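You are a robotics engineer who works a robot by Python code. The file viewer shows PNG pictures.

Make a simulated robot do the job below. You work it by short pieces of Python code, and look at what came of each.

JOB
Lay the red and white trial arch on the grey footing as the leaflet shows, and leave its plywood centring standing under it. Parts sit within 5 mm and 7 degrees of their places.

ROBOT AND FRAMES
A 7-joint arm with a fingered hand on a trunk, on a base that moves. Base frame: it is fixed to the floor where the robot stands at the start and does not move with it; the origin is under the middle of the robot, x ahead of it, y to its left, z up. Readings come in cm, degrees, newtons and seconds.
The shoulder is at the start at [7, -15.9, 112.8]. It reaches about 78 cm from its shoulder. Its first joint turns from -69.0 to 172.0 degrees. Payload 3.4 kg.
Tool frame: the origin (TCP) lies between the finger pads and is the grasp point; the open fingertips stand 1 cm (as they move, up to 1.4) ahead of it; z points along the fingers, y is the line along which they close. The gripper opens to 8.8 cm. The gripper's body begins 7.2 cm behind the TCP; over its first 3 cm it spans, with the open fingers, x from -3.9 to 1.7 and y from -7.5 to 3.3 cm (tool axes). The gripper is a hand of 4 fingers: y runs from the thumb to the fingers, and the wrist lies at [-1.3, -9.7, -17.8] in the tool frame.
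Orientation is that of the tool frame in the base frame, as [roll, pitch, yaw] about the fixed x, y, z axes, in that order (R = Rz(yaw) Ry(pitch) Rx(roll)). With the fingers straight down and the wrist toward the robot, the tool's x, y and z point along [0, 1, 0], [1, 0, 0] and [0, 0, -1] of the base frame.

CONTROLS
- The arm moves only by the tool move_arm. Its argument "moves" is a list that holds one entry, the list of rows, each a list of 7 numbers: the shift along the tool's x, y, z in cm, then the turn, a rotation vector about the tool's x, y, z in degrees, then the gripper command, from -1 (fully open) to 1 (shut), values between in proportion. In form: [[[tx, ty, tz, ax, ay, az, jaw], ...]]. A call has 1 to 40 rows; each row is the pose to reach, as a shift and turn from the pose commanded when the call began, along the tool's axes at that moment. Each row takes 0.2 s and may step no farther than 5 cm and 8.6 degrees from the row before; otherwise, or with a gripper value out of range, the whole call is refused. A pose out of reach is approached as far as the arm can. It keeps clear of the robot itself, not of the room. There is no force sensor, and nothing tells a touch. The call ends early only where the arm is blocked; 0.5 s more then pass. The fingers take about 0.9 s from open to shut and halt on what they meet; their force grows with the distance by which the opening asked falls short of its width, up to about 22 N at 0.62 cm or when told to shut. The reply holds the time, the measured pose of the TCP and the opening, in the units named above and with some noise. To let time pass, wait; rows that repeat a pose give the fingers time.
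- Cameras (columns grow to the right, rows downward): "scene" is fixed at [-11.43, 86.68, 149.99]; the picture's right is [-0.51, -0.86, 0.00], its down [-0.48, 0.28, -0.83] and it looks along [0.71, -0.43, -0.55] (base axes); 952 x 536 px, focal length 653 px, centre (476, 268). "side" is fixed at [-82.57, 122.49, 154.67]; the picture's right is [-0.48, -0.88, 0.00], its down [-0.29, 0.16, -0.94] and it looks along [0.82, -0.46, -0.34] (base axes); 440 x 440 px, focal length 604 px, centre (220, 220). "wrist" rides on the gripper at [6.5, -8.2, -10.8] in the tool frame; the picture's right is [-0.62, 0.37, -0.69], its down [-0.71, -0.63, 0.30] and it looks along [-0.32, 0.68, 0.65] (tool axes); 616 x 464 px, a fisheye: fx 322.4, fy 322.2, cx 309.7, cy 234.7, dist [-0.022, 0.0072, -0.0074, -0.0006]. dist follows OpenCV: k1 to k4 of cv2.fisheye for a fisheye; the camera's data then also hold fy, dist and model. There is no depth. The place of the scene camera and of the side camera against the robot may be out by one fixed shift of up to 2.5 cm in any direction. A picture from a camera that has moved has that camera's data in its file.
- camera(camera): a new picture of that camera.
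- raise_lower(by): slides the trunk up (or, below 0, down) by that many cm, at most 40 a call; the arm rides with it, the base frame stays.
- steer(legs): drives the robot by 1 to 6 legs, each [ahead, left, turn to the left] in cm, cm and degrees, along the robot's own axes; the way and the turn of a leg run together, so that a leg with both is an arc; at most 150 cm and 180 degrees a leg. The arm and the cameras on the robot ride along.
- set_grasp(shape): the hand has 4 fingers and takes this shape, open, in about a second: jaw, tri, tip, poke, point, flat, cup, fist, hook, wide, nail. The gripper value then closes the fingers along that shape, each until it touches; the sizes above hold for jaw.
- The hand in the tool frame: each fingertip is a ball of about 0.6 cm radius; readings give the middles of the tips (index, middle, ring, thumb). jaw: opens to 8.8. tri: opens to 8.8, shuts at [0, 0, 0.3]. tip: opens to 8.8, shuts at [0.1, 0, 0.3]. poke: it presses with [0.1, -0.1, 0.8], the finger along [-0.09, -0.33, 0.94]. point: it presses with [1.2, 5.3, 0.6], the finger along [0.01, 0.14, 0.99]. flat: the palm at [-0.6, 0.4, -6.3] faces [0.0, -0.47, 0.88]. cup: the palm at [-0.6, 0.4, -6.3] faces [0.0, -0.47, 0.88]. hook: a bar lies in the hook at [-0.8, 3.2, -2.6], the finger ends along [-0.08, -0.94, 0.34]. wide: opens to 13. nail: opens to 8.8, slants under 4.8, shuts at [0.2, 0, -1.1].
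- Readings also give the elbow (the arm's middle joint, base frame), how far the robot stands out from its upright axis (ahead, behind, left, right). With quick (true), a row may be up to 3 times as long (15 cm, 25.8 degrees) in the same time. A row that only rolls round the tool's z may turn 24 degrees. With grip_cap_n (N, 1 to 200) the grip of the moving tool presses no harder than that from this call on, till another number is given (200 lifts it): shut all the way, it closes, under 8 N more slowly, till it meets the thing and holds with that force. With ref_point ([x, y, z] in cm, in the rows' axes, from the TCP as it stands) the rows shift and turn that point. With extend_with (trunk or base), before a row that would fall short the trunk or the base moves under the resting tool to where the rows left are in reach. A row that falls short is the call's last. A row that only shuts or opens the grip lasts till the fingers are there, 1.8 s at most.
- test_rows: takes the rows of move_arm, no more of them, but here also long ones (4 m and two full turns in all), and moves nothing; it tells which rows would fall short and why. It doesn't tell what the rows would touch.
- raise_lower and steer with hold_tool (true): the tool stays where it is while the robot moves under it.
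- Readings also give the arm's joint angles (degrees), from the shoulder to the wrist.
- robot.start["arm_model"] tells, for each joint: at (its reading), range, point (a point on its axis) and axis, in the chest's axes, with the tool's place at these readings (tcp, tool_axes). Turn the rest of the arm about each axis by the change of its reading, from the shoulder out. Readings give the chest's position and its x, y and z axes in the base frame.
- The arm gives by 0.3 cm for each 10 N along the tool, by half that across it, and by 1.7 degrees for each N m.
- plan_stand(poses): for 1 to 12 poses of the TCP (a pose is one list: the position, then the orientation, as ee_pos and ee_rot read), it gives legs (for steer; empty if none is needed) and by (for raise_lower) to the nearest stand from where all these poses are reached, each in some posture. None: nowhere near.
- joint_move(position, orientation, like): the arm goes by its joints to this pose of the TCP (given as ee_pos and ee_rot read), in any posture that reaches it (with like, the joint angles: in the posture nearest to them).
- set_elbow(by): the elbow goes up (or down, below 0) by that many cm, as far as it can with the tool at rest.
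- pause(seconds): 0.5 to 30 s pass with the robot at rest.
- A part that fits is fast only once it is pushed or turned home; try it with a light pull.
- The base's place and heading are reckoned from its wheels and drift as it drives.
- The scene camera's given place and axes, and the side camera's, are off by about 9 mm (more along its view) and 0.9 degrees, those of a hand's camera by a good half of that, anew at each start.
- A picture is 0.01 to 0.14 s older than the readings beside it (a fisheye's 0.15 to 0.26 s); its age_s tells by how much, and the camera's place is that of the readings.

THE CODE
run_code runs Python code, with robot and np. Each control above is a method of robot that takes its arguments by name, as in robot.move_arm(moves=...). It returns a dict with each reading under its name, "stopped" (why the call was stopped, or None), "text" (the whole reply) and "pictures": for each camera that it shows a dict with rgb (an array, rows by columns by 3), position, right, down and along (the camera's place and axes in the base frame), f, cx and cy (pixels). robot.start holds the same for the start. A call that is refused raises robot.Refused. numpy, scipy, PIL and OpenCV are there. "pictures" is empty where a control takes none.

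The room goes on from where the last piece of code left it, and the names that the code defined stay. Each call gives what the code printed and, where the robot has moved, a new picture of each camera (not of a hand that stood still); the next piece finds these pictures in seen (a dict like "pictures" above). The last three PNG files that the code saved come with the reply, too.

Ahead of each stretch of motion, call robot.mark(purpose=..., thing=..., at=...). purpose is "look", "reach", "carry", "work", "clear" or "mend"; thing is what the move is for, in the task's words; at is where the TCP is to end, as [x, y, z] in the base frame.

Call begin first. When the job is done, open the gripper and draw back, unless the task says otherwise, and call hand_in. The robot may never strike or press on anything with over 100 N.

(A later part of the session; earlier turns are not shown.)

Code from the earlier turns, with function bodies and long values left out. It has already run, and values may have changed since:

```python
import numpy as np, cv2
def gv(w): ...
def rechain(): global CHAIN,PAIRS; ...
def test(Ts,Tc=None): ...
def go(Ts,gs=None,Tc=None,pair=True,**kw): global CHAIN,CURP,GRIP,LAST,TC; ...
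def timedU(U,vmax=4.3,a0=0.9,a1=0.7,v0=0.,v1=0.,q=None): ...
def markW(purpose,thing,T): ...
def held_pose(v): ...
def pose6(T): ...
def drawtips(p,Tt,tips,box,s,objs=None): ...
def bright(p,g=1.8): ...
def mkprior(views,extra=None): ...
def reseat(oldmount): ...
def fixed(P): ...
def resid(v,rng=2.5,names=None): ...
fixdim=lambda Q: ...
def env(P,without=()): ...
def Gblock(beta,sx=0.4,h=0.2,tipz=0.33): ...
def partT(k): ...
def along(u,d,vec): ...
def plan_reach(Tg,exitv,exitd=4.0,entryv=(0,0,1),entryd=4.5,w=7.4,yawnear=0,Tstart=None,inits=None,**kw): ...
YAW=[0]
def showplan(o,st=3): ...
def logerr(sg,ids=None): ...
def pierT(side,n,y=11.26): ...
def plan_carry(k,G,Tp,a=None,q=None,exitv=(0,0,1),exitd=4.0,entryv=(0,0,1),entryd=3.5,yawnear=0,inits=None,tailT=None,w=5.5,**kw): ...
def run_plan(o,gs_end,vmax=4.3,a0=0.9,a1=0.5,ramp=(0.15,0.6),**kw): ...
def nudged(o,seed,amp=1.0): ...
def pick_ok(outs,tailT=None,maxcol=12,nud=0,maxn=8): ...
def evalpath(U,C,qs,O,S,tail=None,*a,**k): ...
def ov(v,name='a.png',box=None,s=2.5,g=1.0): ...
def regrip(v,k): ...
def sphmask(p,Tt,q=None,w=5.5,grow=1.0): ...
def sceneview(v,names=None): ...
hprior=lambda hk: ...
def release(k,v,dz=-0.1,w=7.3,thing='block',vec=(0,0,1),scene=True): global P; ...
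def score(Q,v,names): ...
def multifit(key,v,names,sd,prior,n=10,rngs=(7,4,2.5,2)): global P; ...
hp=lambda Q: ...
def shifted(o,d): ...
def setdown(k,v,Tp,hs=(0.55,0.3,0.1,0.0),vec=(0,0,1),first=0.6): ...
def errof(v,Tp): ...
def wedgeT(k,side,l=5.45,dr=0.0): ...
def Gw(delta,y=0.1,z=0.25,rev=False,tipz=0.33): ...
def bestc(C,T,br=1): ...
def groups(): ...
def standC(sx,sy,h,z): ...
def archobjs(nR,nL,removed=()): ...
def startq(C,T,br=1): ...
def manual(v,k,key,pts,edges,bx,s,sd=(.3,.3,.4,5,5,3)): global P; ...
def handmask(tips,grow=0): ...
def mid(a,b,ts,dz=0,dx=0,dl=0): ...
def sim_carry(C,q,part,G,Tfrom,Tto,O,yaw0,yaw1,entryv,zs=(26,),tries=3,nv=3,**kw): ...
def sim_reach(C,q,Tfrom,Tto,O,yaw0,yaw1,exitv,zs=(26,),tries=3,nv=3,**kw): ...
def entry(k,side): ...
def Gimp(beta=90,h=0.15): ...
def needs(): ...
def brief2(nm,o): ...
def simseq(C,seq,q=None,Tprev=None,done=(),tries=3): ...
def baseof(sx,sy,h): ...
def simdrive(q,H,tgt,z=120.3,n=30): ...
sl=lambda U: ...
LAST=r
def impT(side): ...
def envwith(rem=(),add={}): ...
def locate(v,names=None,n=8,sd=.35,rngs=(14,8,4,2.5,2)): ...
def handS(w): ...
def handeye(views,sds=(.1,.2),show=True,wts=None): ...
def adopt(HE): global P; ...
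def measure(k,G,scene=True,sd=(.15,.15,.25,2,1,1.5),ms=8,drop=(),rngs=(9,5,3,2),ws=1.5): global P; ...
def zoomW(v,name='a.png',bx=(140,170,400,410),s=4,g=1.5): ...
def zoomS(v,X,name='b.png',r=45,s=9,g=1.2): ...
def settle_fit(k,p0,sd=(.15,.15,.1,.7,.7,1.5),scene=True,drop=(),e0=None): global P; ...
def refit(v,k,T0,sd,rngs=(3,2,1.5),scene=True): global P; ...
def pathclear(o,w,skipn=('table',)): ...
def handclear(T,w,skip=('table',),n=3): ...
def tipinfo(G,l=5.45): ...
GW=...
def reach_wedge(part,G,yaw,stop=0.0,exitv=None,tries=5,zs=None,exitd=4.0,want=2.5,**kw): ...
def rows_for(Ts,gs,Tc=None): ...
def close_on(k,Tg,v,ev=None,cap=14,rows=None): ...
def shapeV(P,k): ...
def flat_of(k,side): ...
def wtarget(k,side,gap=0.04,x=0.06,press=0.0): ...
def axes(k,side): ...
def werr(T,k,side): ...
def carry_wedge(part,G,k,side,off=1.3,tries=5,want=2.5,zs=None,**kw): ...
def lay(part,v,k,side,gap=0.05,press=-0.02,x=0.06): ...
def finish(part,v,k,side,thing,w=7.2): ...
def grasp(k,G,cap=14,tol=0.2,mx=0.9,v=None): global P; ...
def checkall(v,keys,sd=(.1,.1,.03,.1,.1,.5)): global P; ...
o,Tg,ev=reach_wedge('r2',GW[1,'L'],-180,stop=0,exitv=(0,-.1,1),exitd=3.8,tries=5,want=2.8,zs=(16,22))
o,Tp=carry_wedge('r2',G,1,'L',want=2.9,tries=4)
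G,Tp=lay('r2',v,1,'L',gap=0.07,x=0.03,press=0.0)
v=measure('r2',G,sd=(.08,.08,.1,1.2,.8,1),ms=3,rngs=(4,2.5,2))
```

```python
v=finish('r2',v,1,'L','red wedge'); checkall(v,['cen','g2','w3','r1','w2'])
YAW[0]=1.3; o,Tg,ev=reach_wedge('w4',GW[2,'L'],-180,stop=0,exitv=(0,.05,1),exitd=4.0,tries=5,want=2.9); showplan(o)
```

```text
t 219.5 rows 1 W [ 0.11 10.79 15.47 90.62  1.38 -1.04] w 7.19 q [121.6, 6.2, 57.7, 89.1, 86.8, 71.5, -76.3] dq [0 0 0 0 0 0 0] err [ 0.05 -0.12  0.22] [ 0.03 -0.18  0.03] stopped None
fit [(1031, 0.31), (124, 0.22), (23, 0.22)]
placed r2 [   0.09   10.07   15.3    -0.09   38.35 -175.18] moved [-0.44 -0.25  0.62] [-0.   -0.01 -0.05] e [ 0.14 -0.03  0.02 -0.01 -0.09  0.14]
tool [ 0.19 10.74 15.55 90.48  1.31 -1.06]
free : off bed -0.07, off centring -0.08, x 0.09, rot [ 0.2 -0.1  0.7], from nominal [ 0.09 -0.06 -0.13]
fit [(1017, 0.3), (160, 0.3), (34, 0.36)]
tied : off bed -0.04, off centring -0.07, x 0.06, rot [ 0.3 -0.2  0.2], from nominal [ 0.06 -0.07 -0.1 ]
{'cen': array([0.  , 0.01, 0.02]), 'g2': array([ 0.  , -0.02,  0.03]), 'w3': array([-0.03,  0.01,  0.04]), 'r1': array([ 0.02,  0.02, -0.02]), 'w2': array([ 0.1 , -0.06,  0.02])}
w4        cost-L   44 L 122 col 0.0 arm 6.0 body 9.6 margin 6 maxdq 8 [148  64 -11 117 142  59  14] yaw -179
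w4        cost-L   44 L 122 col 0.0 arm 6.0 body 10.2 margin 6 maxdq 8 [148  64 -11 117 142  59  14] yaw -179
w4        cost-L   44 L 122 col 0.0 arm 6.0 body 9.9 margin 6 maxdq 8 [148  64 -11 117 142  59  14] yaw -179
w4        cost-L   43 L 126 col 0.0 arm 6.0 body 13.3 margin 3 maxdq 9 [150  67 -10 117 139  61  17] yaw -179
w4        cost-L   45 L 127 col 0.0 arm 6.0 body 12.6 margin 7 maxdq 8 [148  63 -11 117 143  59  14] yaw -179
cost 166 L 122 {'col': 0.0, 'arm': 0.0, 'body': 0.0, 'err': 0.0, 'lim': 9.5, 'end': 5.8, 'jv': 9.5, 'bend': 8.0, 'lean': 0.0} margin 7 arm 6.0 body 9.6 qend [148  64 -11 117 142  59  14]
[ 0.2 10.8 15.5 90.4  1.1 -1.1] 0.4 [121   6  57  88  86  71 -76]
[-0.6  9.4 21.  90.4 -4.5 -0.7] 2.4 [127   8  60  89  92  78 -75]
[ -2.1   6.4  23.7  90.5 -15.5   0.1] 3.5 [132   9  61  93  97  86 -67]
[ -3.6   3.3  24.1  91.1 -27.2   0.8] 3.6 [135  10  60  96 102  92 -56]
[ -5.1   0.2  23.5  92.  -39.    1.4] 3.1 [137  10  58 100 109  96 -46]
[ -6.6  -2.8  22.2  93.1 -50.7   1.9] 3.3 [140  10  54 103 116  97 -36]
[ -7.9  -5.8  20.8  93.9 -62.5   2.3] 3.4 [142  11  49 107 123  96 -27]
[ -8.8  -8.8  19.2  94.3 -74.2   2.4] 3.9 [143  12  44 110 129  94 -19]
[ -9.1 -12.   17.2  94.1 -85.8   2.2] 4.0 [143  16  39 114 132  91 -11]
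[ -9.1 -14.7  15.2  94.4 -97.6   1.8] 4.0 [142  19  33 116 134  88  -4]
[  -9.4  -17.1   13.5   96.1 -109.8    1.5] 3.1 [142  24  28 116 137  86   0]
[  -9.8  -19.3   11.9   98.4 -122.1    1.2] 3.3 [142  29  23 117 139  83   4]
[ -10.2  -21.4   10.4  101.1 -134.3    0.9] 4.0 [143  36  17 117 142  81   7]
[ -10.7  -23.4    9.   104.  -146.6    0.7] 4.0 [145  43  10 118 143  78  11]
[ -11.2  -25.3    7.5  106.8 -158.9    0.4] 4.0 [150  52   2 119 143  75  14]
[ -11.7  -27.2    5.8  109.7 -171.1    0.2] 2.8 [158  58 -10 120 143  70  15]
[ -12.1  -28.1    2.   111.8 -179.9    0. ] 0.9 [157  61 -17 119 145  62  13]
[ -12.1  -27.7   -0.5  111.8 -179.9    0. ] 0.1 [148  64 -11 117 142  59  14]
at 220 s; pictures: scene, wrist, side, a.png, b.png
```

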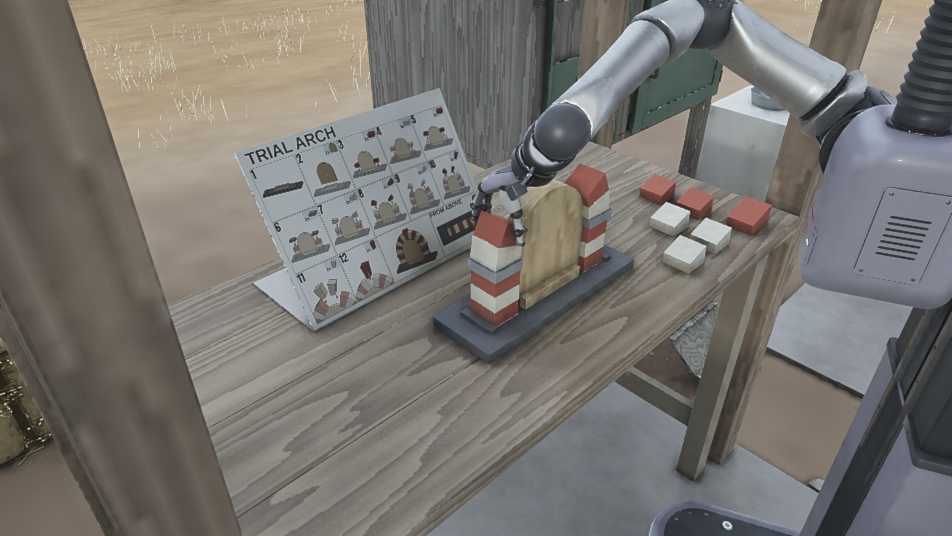

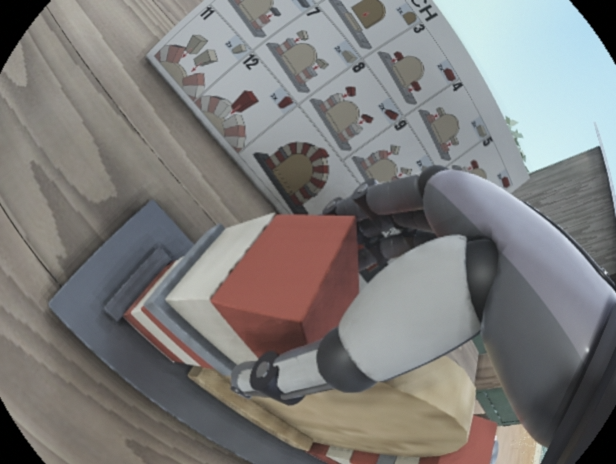

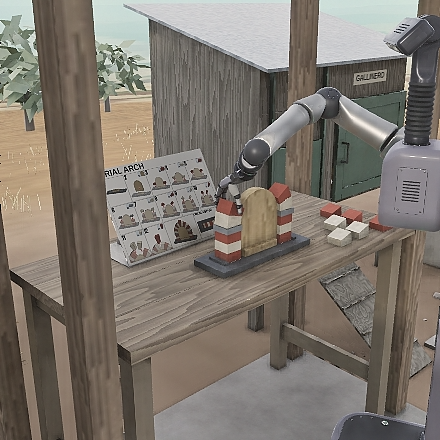

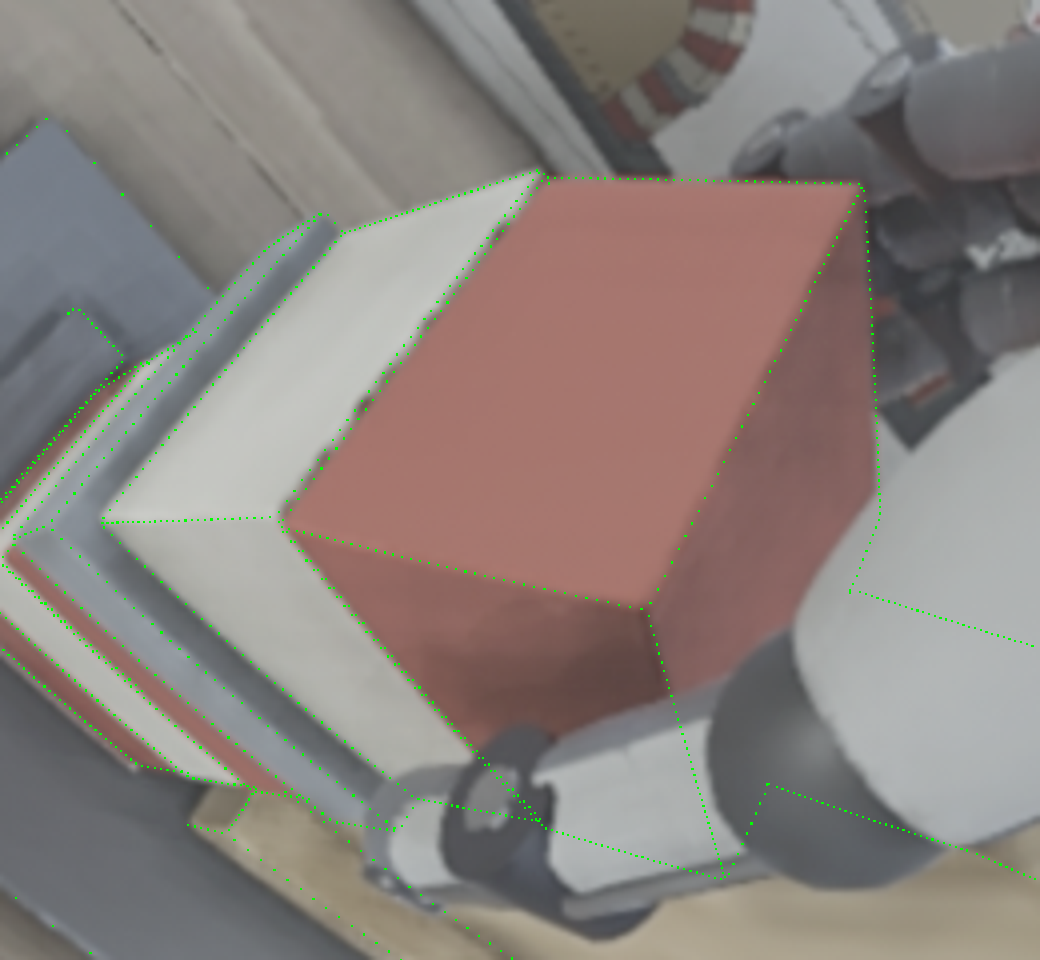

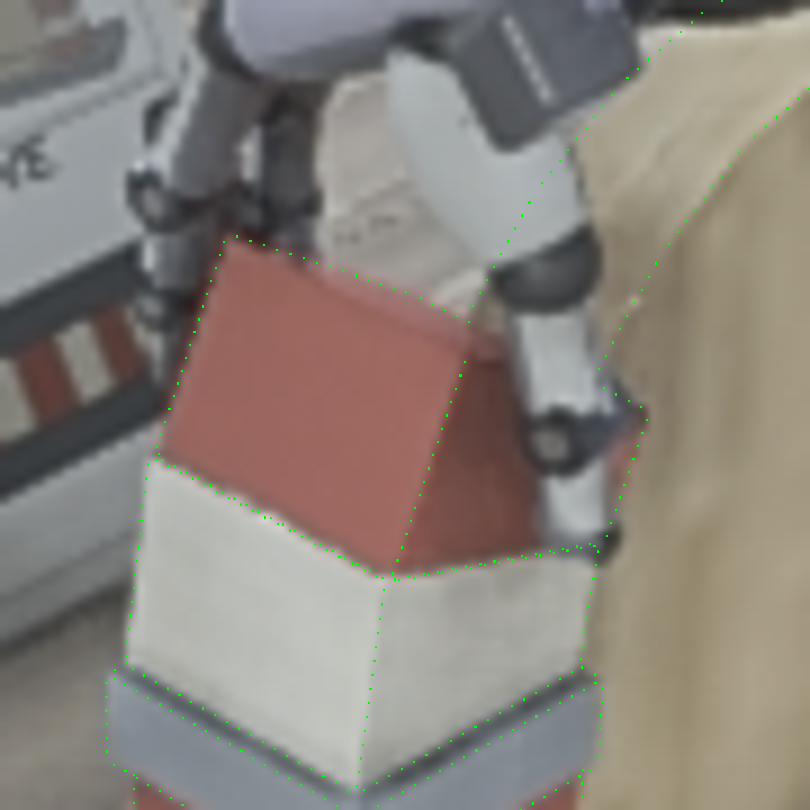

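```python
markW('reach','white wedge',Tg); run_plan(shifted(o,(0.1,0.05,0)),gv(7.4),vmax=4.5)
G=grasp('w4',GW[2,'L'])
print(np.round(G,3))
o,Tp=carry_wedge('w4',G,2,'L',want=2.9,tries=4)
print(o is None)
if o is not None: showplan(o)
```

```text
t 226.3 rows 32 W [-12.05 -27.72  -0.41 111.87 179.91   0.25] w 7.29 q [151.6, 70.8, -10.2, 117.2, 136.0, 64.0, 20.4] dq [ 3  6  0  0 -6  3  5] err [ 0.09  0.09 -0.1 ] [-0.17 -0.05  0.23] stopped None
e [ 0.34 -0.22  0.01 -0.07 -0.44 -0.38] [248, 246, 244, 240]
trim [ 0.21  0.14 -0.28]
t 228.1 rows 2 W [ -12.01  -27.61   -0.68  111.98 -179.99    0.02] w 4.94 q [149.7, 71.2, -8.5, 116.7, 135.6, 63.9, 20.6] dq [-2  1  2 -1 -1  1  0] err [ 0.04 -0.05  0.22] [-0.3  -0.11  0.16] stopped None
held: slip [-0.21  0.08 -0.31 -0.79  0.48  0.42] [72, 70, 70, 70, 70, 65, 63, 52] tips [[0.44, 2.97, 0.3], [-0.9, 3.11, 0.36], [-2.28, 3.09, 0.02], [0.04, -3.17, 0.34]] w 4.94
tips y/below/above [-1.    0.26  1.35 -0.52] [0.79 1.34 2.06 0.95] [2.71 1.8  0.77 2.41]
[[ 0.   -1.   -0.01 -0.2 ]
 [-0.87 -0.01  0.49 -0.69]
 [-0.49  0.   -0.87 -0.46]
 [ 0.    0.    0.    1.  ]]
w4        cost-L   26 L 120 col 0.0 arm 6.0 body 9.8 margin 11 maxdq 8 [130  13  53 100  84  60 -64] yaw 0
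w4        cost-L   26 L 120 col 0.0 arm 6.0 body 9.8 margin 11 maxdq 8 [130  13  53 100  84  60 -64] yaw 0
w4        cost-L   28 L 120 col 0.0 arm 6.0 body 10.0 margin 11 maxdq 9 [130  13  53 100  84  60 -64] yaw 0
w4        cost-L   26 L 126 col 0.0 arm 6.0 body 11.3 margin 11 maxdq 8 [134  10  48 100  87  56 -64] yaw 0
cost 146 L 120 {'col': 0.0, 'arm': 0.0, 'body': 0.0, 'err': 0.0, 'lim': 5.3, 'end': 0.4, 'jv': 8.5, 'bend': 7.2, 'lean': 0.0} margin 12 arm 6.0 body 9.8 qend [130  13  53 100  84  60 -64]
False
[ -11.8  -27.5   -0.7  111.8 -179.9    0. ] -0.2 [149  70  -7 116 135  63  20]
[ -11.5  -26.3    4.1  110.2 -173.8   -0.5] 4.0 [155  62  -7 120 140  68  20]
[ -11.1  -24.2    5.9  107.1 -162.1   -1.4] 4.0 [146  55   5 120 140  71  19]
[ -10.7  -22.     7.5  103.9 -150.4   -2.4] 4.0 [142  47  14 120 140  74  17]
[ -10.3  -19.9    9.1  100.8 -138.6   -3.3] 3.7 [140  40  21 119 139  76  15]
[  -9.9  -17.7   10.6   97.7 -126.8   -4.2] 3.0 [139  33  27 119 137  79  12]
[  -9.6  -15.4   12.3   94.8 -115.1   -5.1] 3.1 [140  28  32 118 135  81   8]
[  -9.3  -13.1   14.1   92.  -103.4   -5.9] 3.3 [141  24  37 118 132  83   4]
[ -9.1 -10.7  16.2  89.4 -91.8  -6.6] 3.8 [142  20  41 117 129  85  -1]
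[ -8.9  -8.2  18.4  87.3 -80.3  -6.9] 3.4 [144  18  46 116 127  87  -7]
[ -8.2  -5.7  20.5  85.5 -68.7  -6.6] 3.4 [145  16  50 113 123  88 -16]
[ -7.   -3.3  22.3  83.9 -57.1  -5.7] 2.9 [145  15  52 110 118  88 -25]
[ -5.3  -0.9  23.8  82.6 -45.4  -4.4] 3.0 [144  14  54 107 112  86 -36]
[ -3.5   1.5  25.1  81.4 -33.8  -2.8] 3.1 [143  14  55 104 106  83 -46]
[ -1.8   3.9  26.   80.2 -22.1  -1.4] 3.9 [141  15  56 101 101  78 -56]
[ -0.3   6.5  25.5  79.1 -10.2  -0.1] 4.0 [138  15  56  99  95  71 -65]
[ 0.3  9.  21.9 78.4  0.1  0.4] 2.3 [133  14  55  99  88  62 -69]
[ 0.3  9.2 19.5 78.4  0.2  0.4] 0.8 [131  13  53 100  85  61 -66]
at 228 s; pictures: scene, wrist, side, b.png, a.png
```

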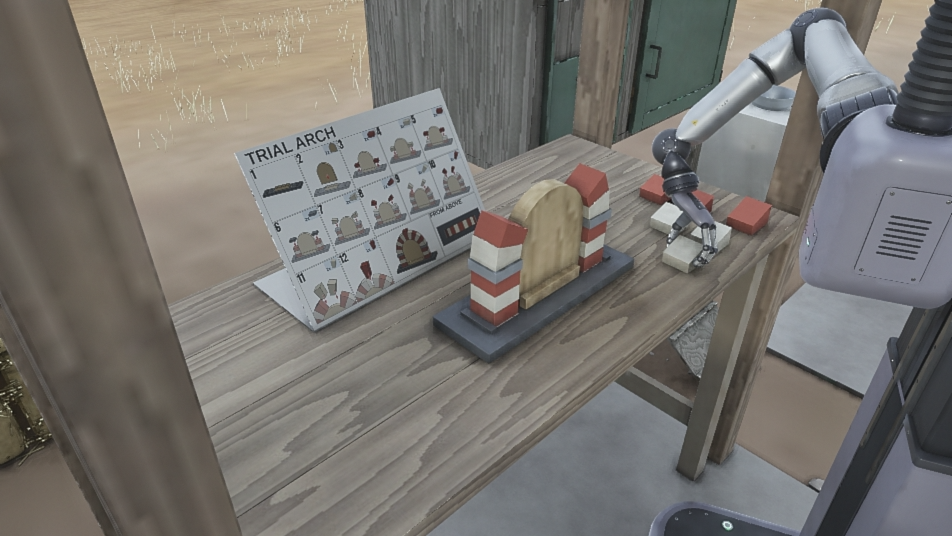

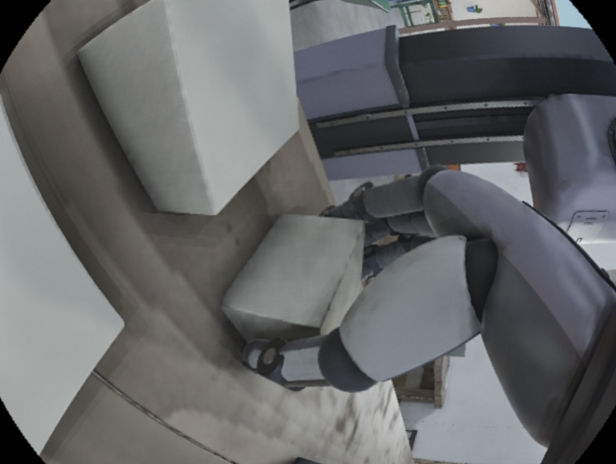

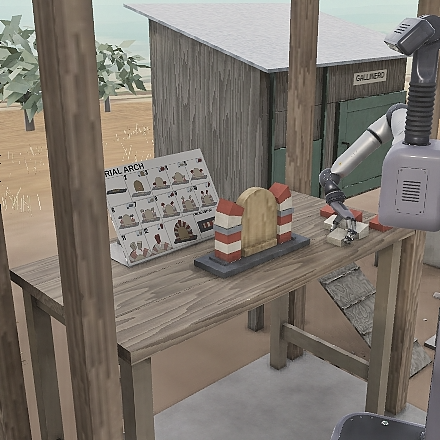

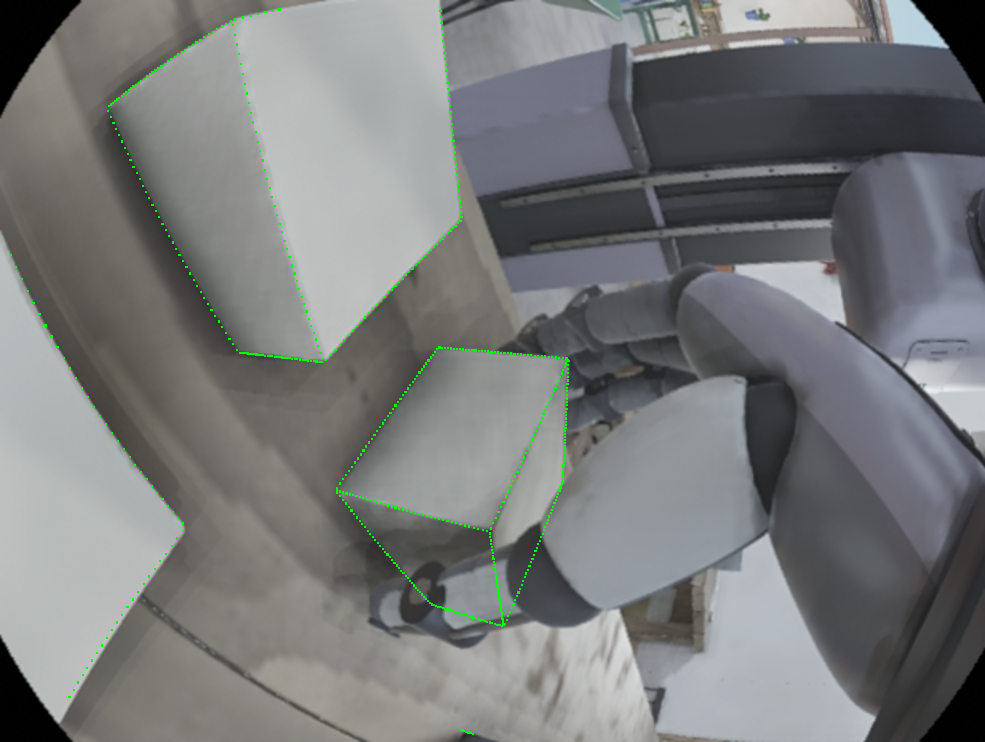

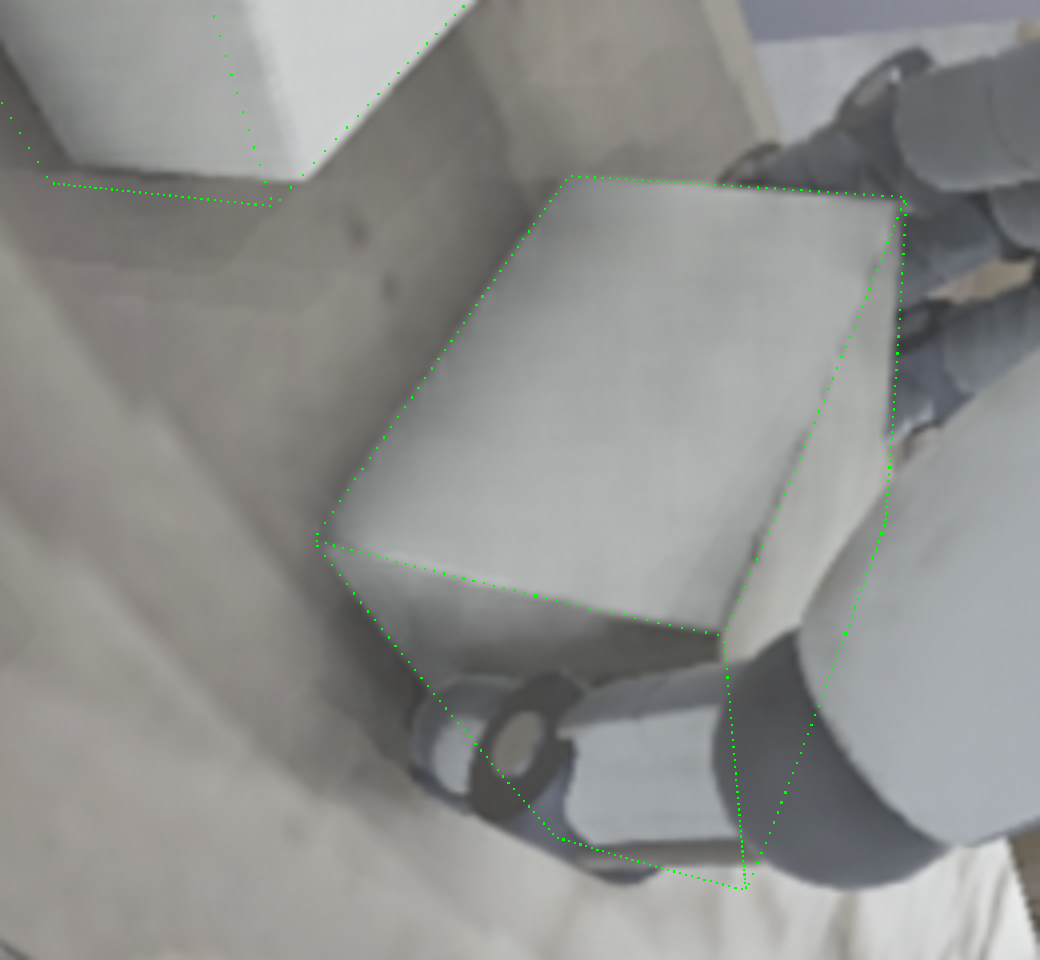

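```python
markW('carry','white wedge',Tp@G); run_plan(o,None,vmax=4.5,a0=0.7)
v=measure('w4',G,sd=(.15,.2,.25,3,1,1.5)); print(werr(held_pose(v),2,'L')); zoomW(v); zoomS(v,Tp[:3,3])
```

```text
t 234.9 rows 32 W [ 0.3   9.17 19.39 78.38  0.33  0.52] w 4.9 q [130.6, 15.0, 55.4, 101.1, 84.4, 62.4, -66.3] dq [ 0  0  1  0 -1  1  0] err [-0.06  0.04  0.08] [-0.12 -0.02 -0.2 ] stopped None
wrist [  0.23   8.32  19.41  -0.97 -64.4  166.98] e [ 0.29 -0.14 -0.14 -0.07 -0.19  0.11] slip [ 0.06 -0.07  0.16  1.13 -1.03  0.86] [101, 101, 101, 101, 101, 101, 101, 62] [591, 591, 591, 591, 591]
fit [(1057, 0.28), (142, 0.17), (39, 0.44)]
both  [  0.27   8.32  19.33  -1.4  -64.89 166.89] sd [0.01 0.01 0.01 0.15 0.13 0.12]
off bed 1.13, off centring 0.75, x 0.27, rot [ 1.6 -0.5 -1.2], from nominal [ 0.27 -0.09  1.24]
at 235 s; pictures: scene, wrist, side, a.png, b.png
```

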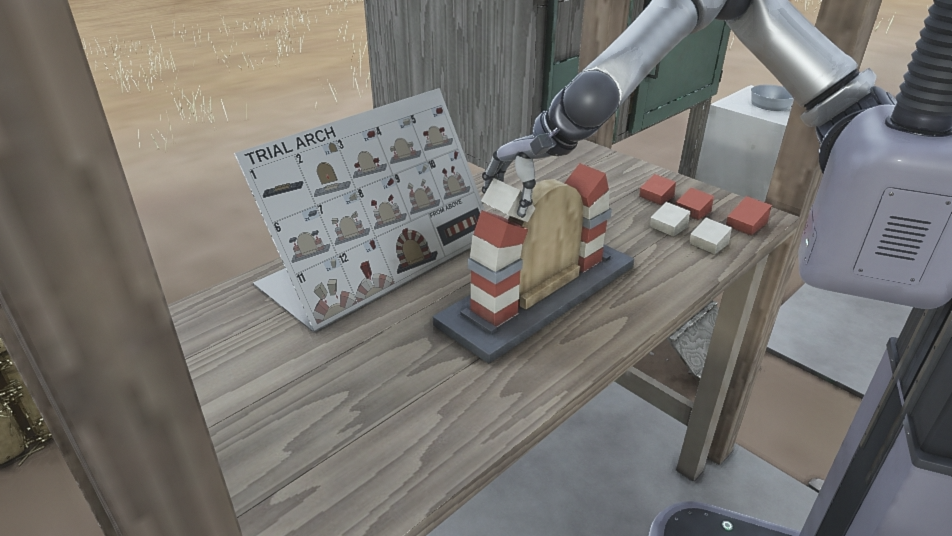

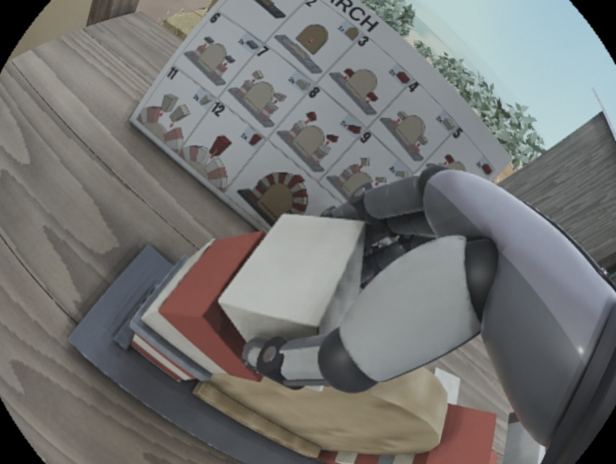

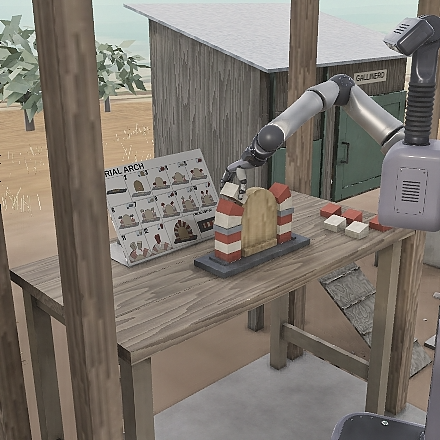

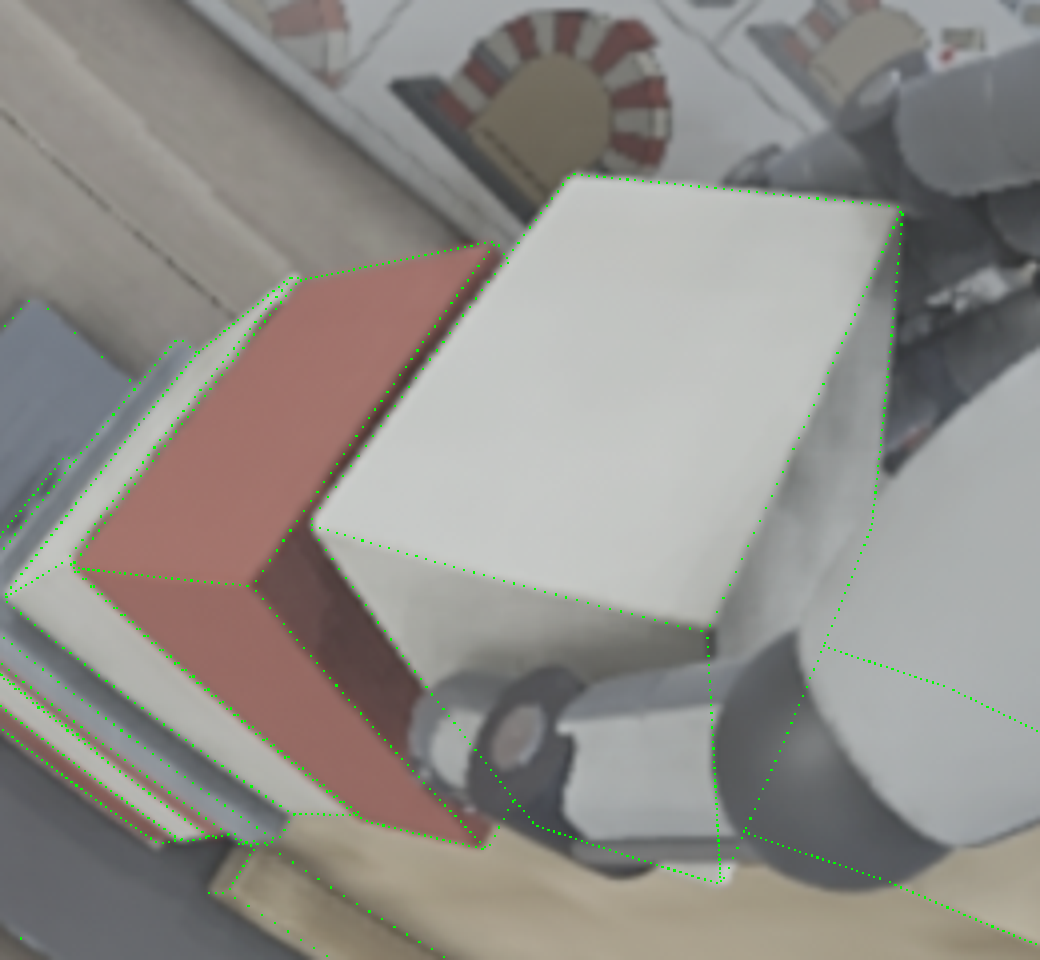

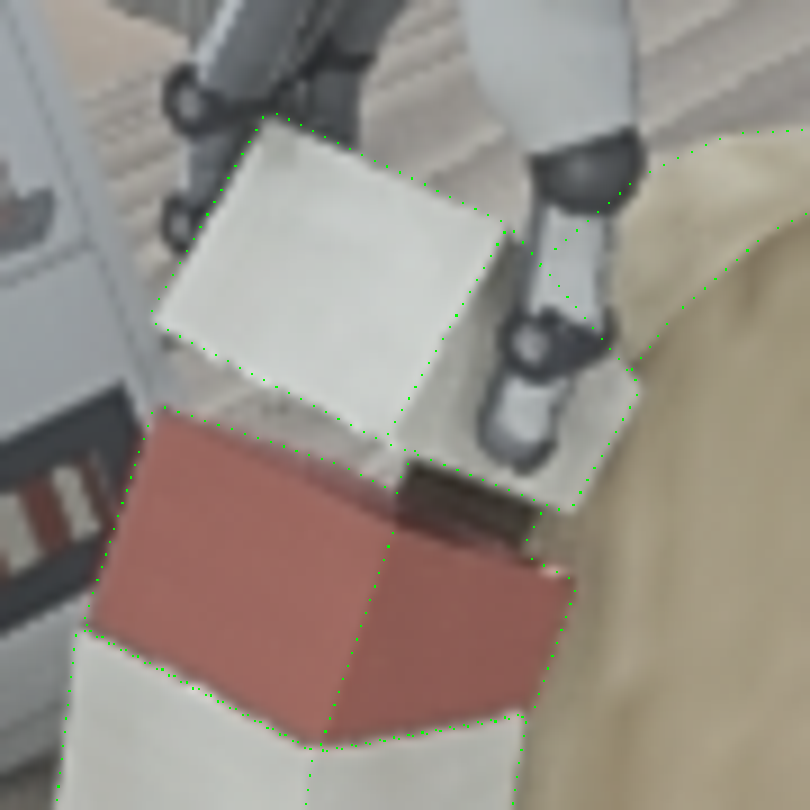

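```python
G,Tp=lay('w4',v,2,'L',gap=0.07,x=0.03,press=0.0)
v=measure('w4',G,sd=(.08,.08,.1,1.2,.8,1),ms=3,rngs=(4,2.5,2)); print(werr(held_pose(v),2,'L')); zoomW(v); zoomS(v,Tp[:3,3])
```

```text
t 236.2 rows 6 W [-0.02  9.46 18.27 80.1   1.29 -0.06] w 4.82 q [129.3, 13.8, 55.0, 100.2, 84.6, 62.3, -67.7] dq [0 0 0 0 0 0 0] err [ 0.16 -0.14  0.16] [-0.14 -0.27  0.18] stopped None
wrist [   0.02    8.55   18.14   -0.65   62.75 -167.72] e [ 0.26 -0.08 -0.01  0.03 -0.26  0.05] slip [ 0.01 -0.02 -0.04  0.18  0.76 -0.83] [101, 101, 101] [576, 576, 576, 576, 576]
fit [(1015, 0.29), (141, 0.15), (35, 0.14)]
both  [  -0.02    8.55   18.19   -0.84   62.54 -167.86] sd [0.01 0.01 0.01 0.17 0.13 0.11]
off bed 0.05, off centring 0.18, x -0.02, rot [-0.   0.2  1. ], from nominal [-0.02  0.13  0.1 ]
at 236 s; pictures: scene, wrist, side, a.png, b.png
```

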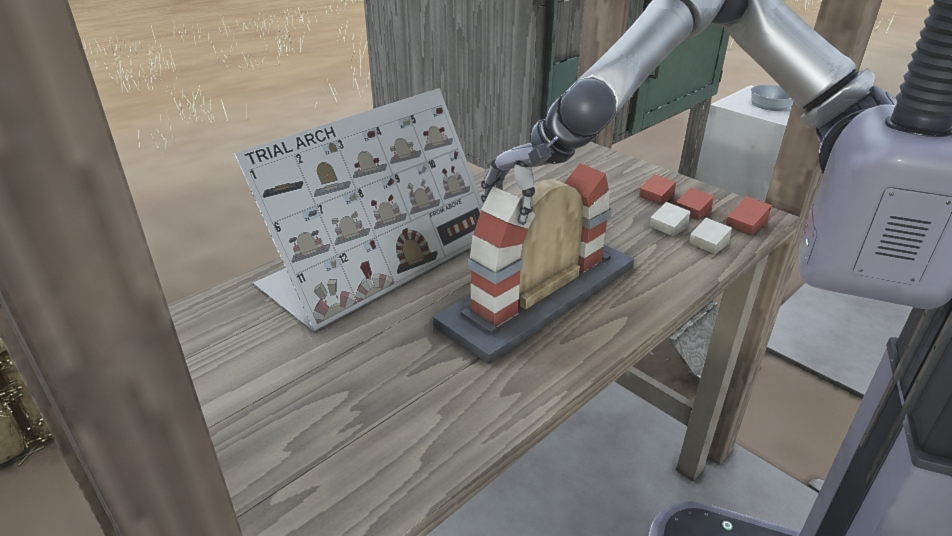

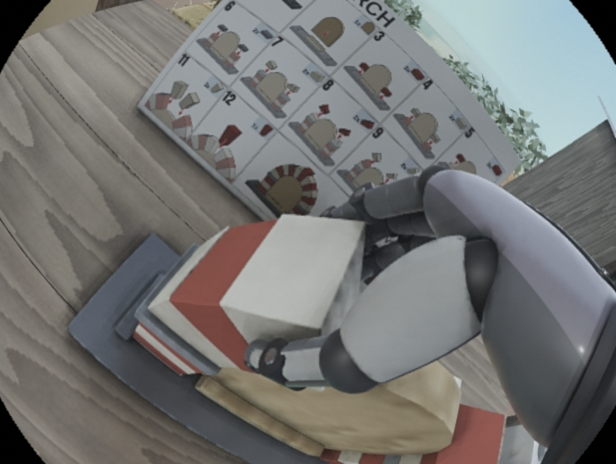

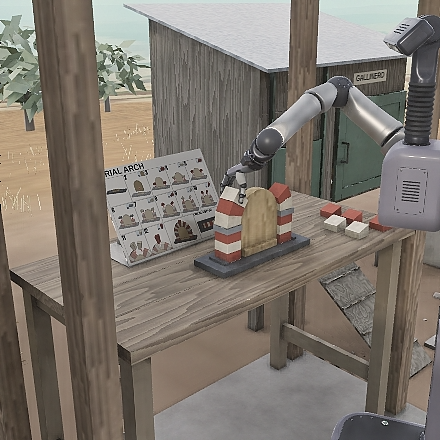

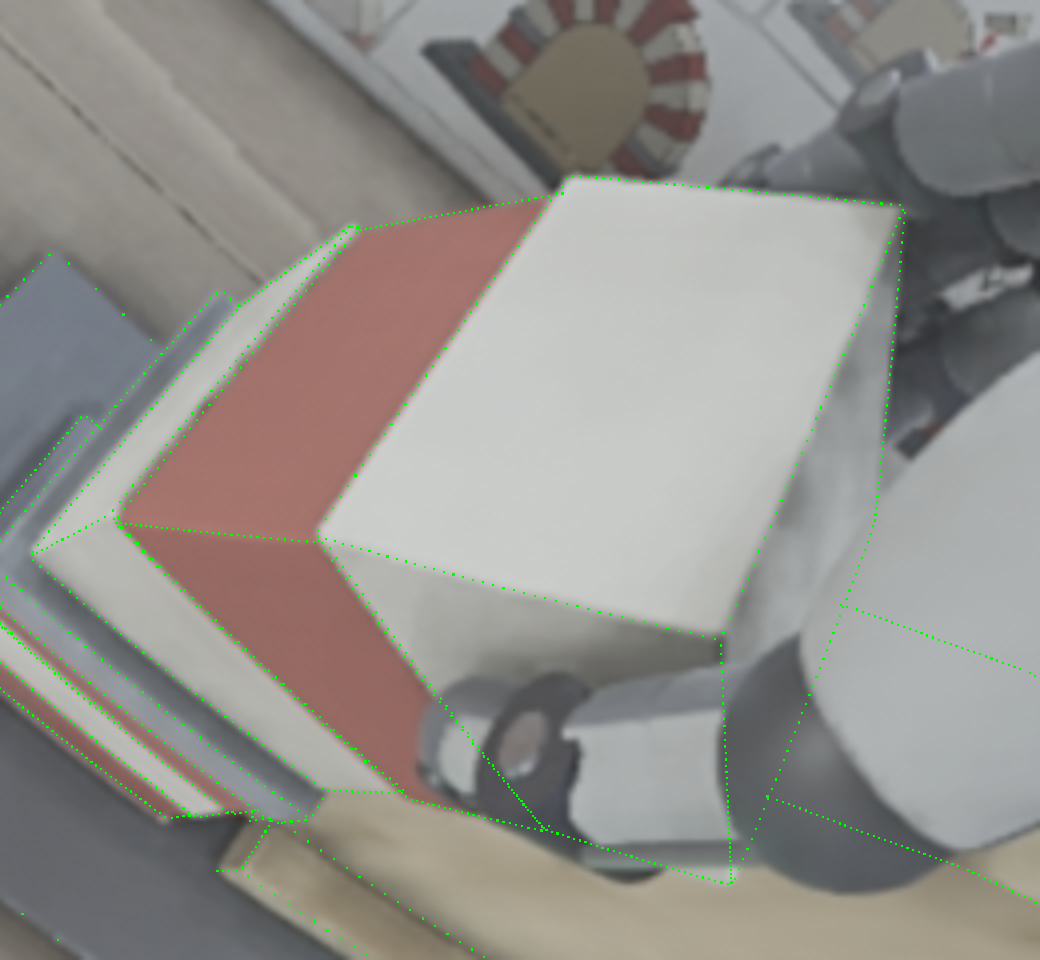

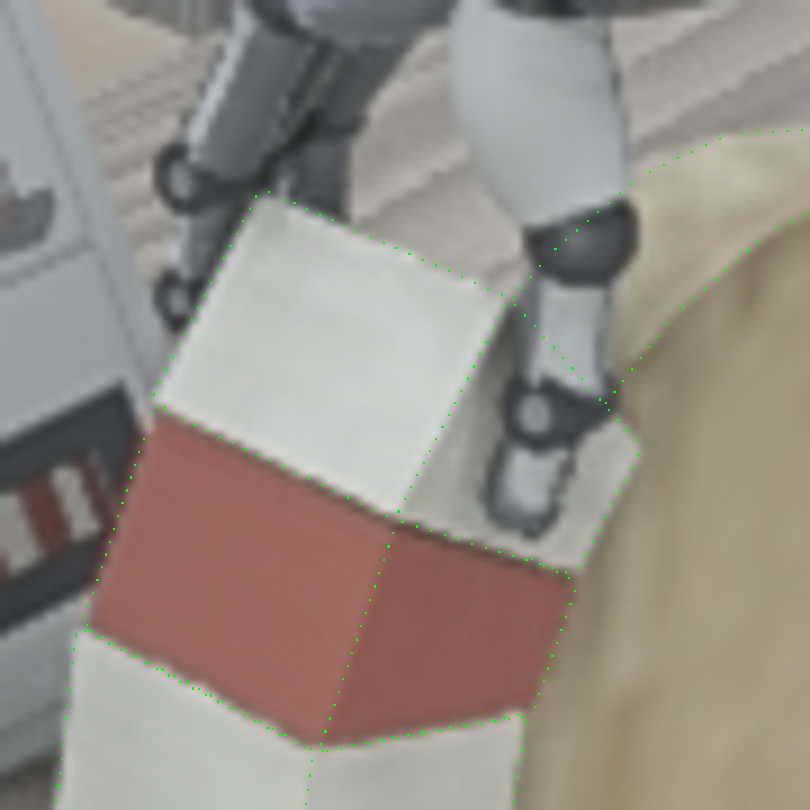

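```python
v=finish('w4',v,2,'L','white wedge'); checkall(v,['w4','r2','w3','g2'])
```

```text
t 237.4 rows 1 W [-0.07  9.42 18.37 80.06  1.39 -0.05] w 7.27 q [129.3, 13.8, 55.0, 100.3, 84.6, 62.3, -67.5] dq [0 0 0 0 0 0 0] err [ 0.04 -0.17  0.08] [-0.12 -0.19 -0.02] stopped None
fit [(1024, 0.29), (145, 0.2), (38, 0.13)]
placed w4 [  -0.05    8.37   17.99    0.93   62.54 -167.58] moved [ 0.07 -1.15 -0.14] [-0.03 -0.18 -0.2 ] e [ 0.19  0.04  0.16  0.03 -0.23  0.14]
tool [ 0.07  9.28 18.32 79.81  1.4  -0.15]
free : off bed -0.02, off centring -0.09, x -0.05, rot [ 0.  -1.   0.9], from nominal [-0.05 -0.05 -0.11]
fit [(1011, 0.28), (145, 0.19), (38, 0.13)]
tied : off bed -0.02, off centring -0.09, x -0.05, rot [-0.  -0.9  0.9], from nominal [-0.05 -0.05 -0.1 ]
{'w4': array([0.  , 0.  , 0.01]), 'r2': array([-0.01, -0.01,  0.04]), 'w3': array([-0.02,  0.01,  0.02]), 'g2': array([0.  , 0.03, 0.05])}
at 237 s; pictures: scene, wrist, side, a.png, b.png
```

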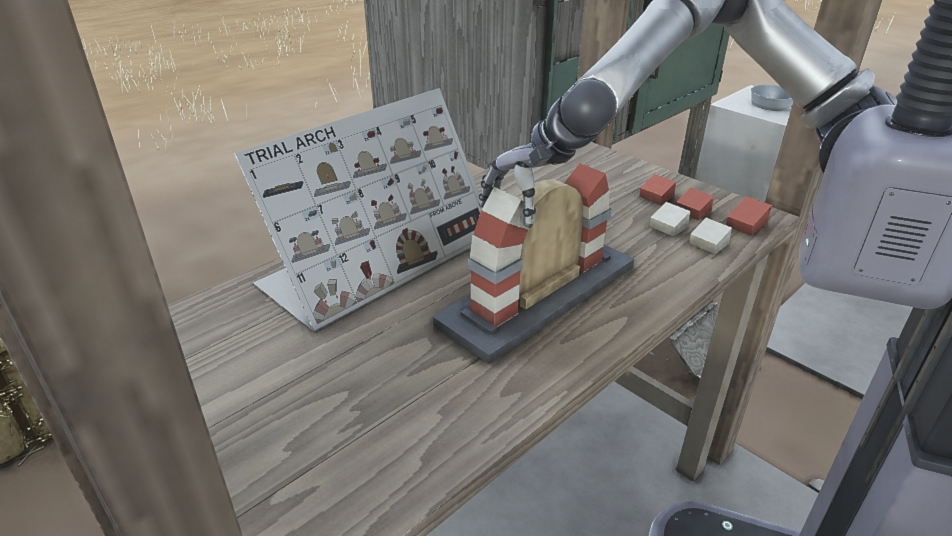

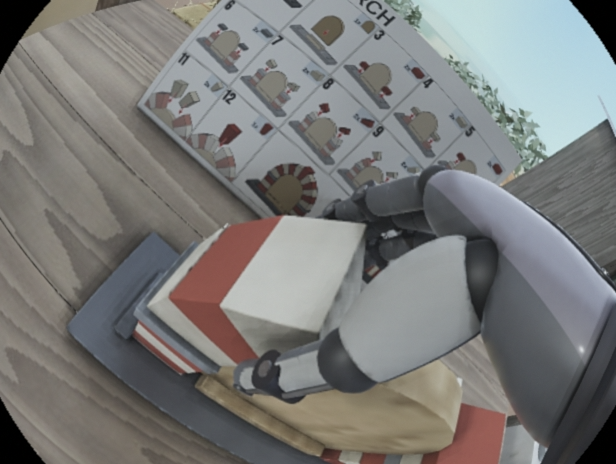

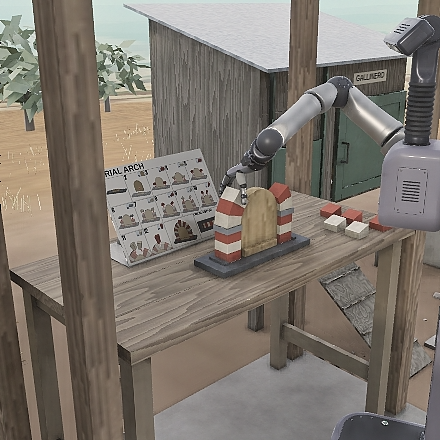

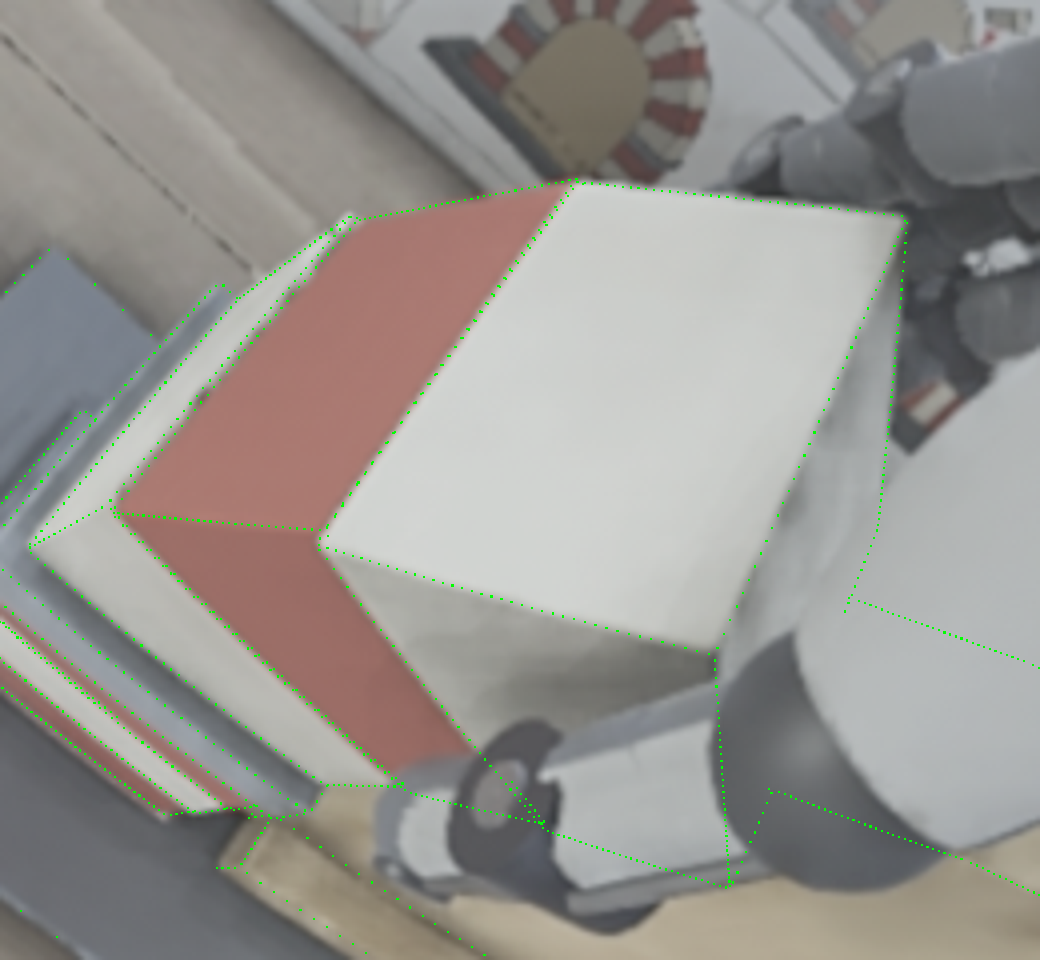

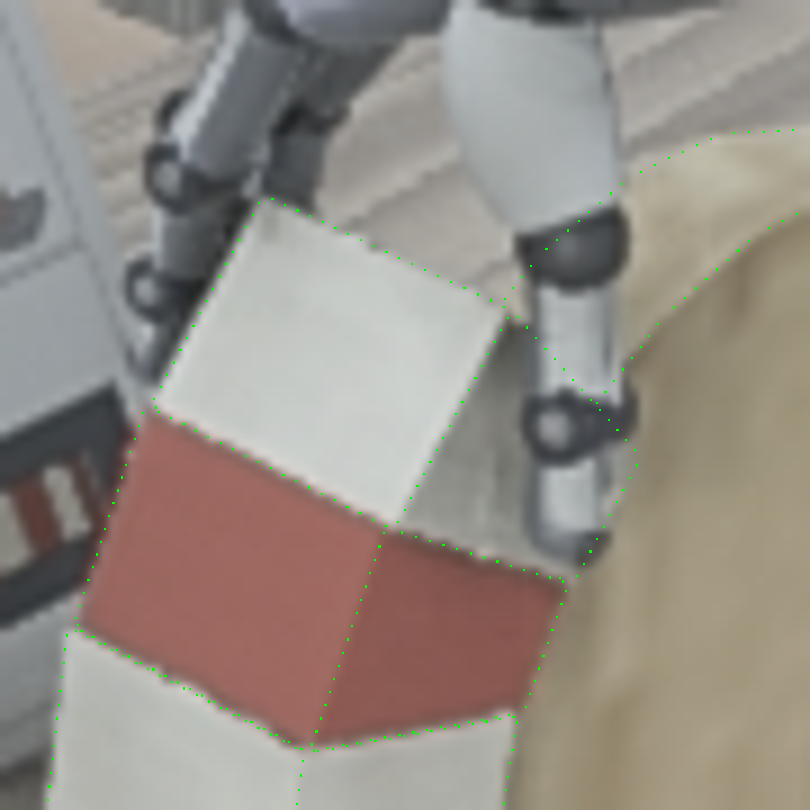

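```python
YAW[0]=1.4
o,Tg,ev=reach_wedge('w1',GW[2,'R'],0,stop=0,exitv=(0,0.1,1),exitd=4,tries=5,want=2.8)
print(o is None)
if o is not None: showplan(o)
import inspect
```

```text
w1        cost-L   14 L  56 col 0.2 arm 5.6 body 13.3 margin 33 maxdq 8 [ 117   76   30   97   59   20 -103] yaw 0
w1        cost-L   15 L  56 col 0.0 arm 5.6 body 13.2 margin 32 maxdq 8 [ 118   75   30   97   59   20 -103] yaw 0
w1        cost-L   15 L  56 col 0.1 arm 5.5 body 13.2 margin 33 maxdq 8 [ 117   76   31   97   59   21 -103] yaw 0
w1        cost-L   15 L  56 col 0.1 arm 5.6 body 13.2 margin 33 maxdq 8 [ 117   76   30   97   59   20 -103] yaw 0
w1        cost-L   17 L  57 col 0.0 arm 5.5 body 13.2 margin 31 maxdq 9 [ 118   75   29   97   59   20 -103] yaw 0
cost 70 L 56 {'col': 0.2, 'arm': 0.0, 'body': 0.0, 'err': 0.0, 'lim': 0.6, 'end': 0.0, 'jv': 6.0, 'bend': 6.3, 'lean': 0.0} margin 33 arm 5.6 body 13.3 qend [ 117   76   30   97   59   20 -103]
False
[ 0.   9.4 18.2 79.9  1.4 -0.2] 0.2 [129  14  54 100  84  61 -67]
[ 1.1  7.  23.2 79.1  1.8 -1.2] 1.9 [133  20  57 100  89  64 -76]
[ 3.9  1.1 23.8 77.3  2.3 -2.8] 3.5 [136  33  54 105  89  61 -83]
[ 7.1 -4.5 22.3 75.7  2.5 -3.5] 2.8 [136  44  49 108  86  58 -90]
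[ 10.1 -10.   19.8  74.4   2.3  -3.7] 2.9 [136  54  45 108  82  54 -98]
[ 12.3 -15.4  16.6  73.4   1.6  -3.2] 4.0 [ 135   64   41  107   78   50 -104]
[ 13.7 -20.6  12.6  72.5   0.8  -2.1] 4.0 [ 134   73   37  106   73   45 -110]
[ 14.6 -25.4   8.2  71.    0.3  -0.8] 4.0 [ 131   81   34  103   70   38 -116]
[ 15.  -27.3   2.3  70.2   0.    0. ] 0.9 [ 123   79   30   98   65   25 -111]
[ 15.  -26.9   0.   70.2   0.    0. ] -0.0 [ 117   76   30   97   59   20 -103]
at 237 s; pictures: scene, wrist, side
```

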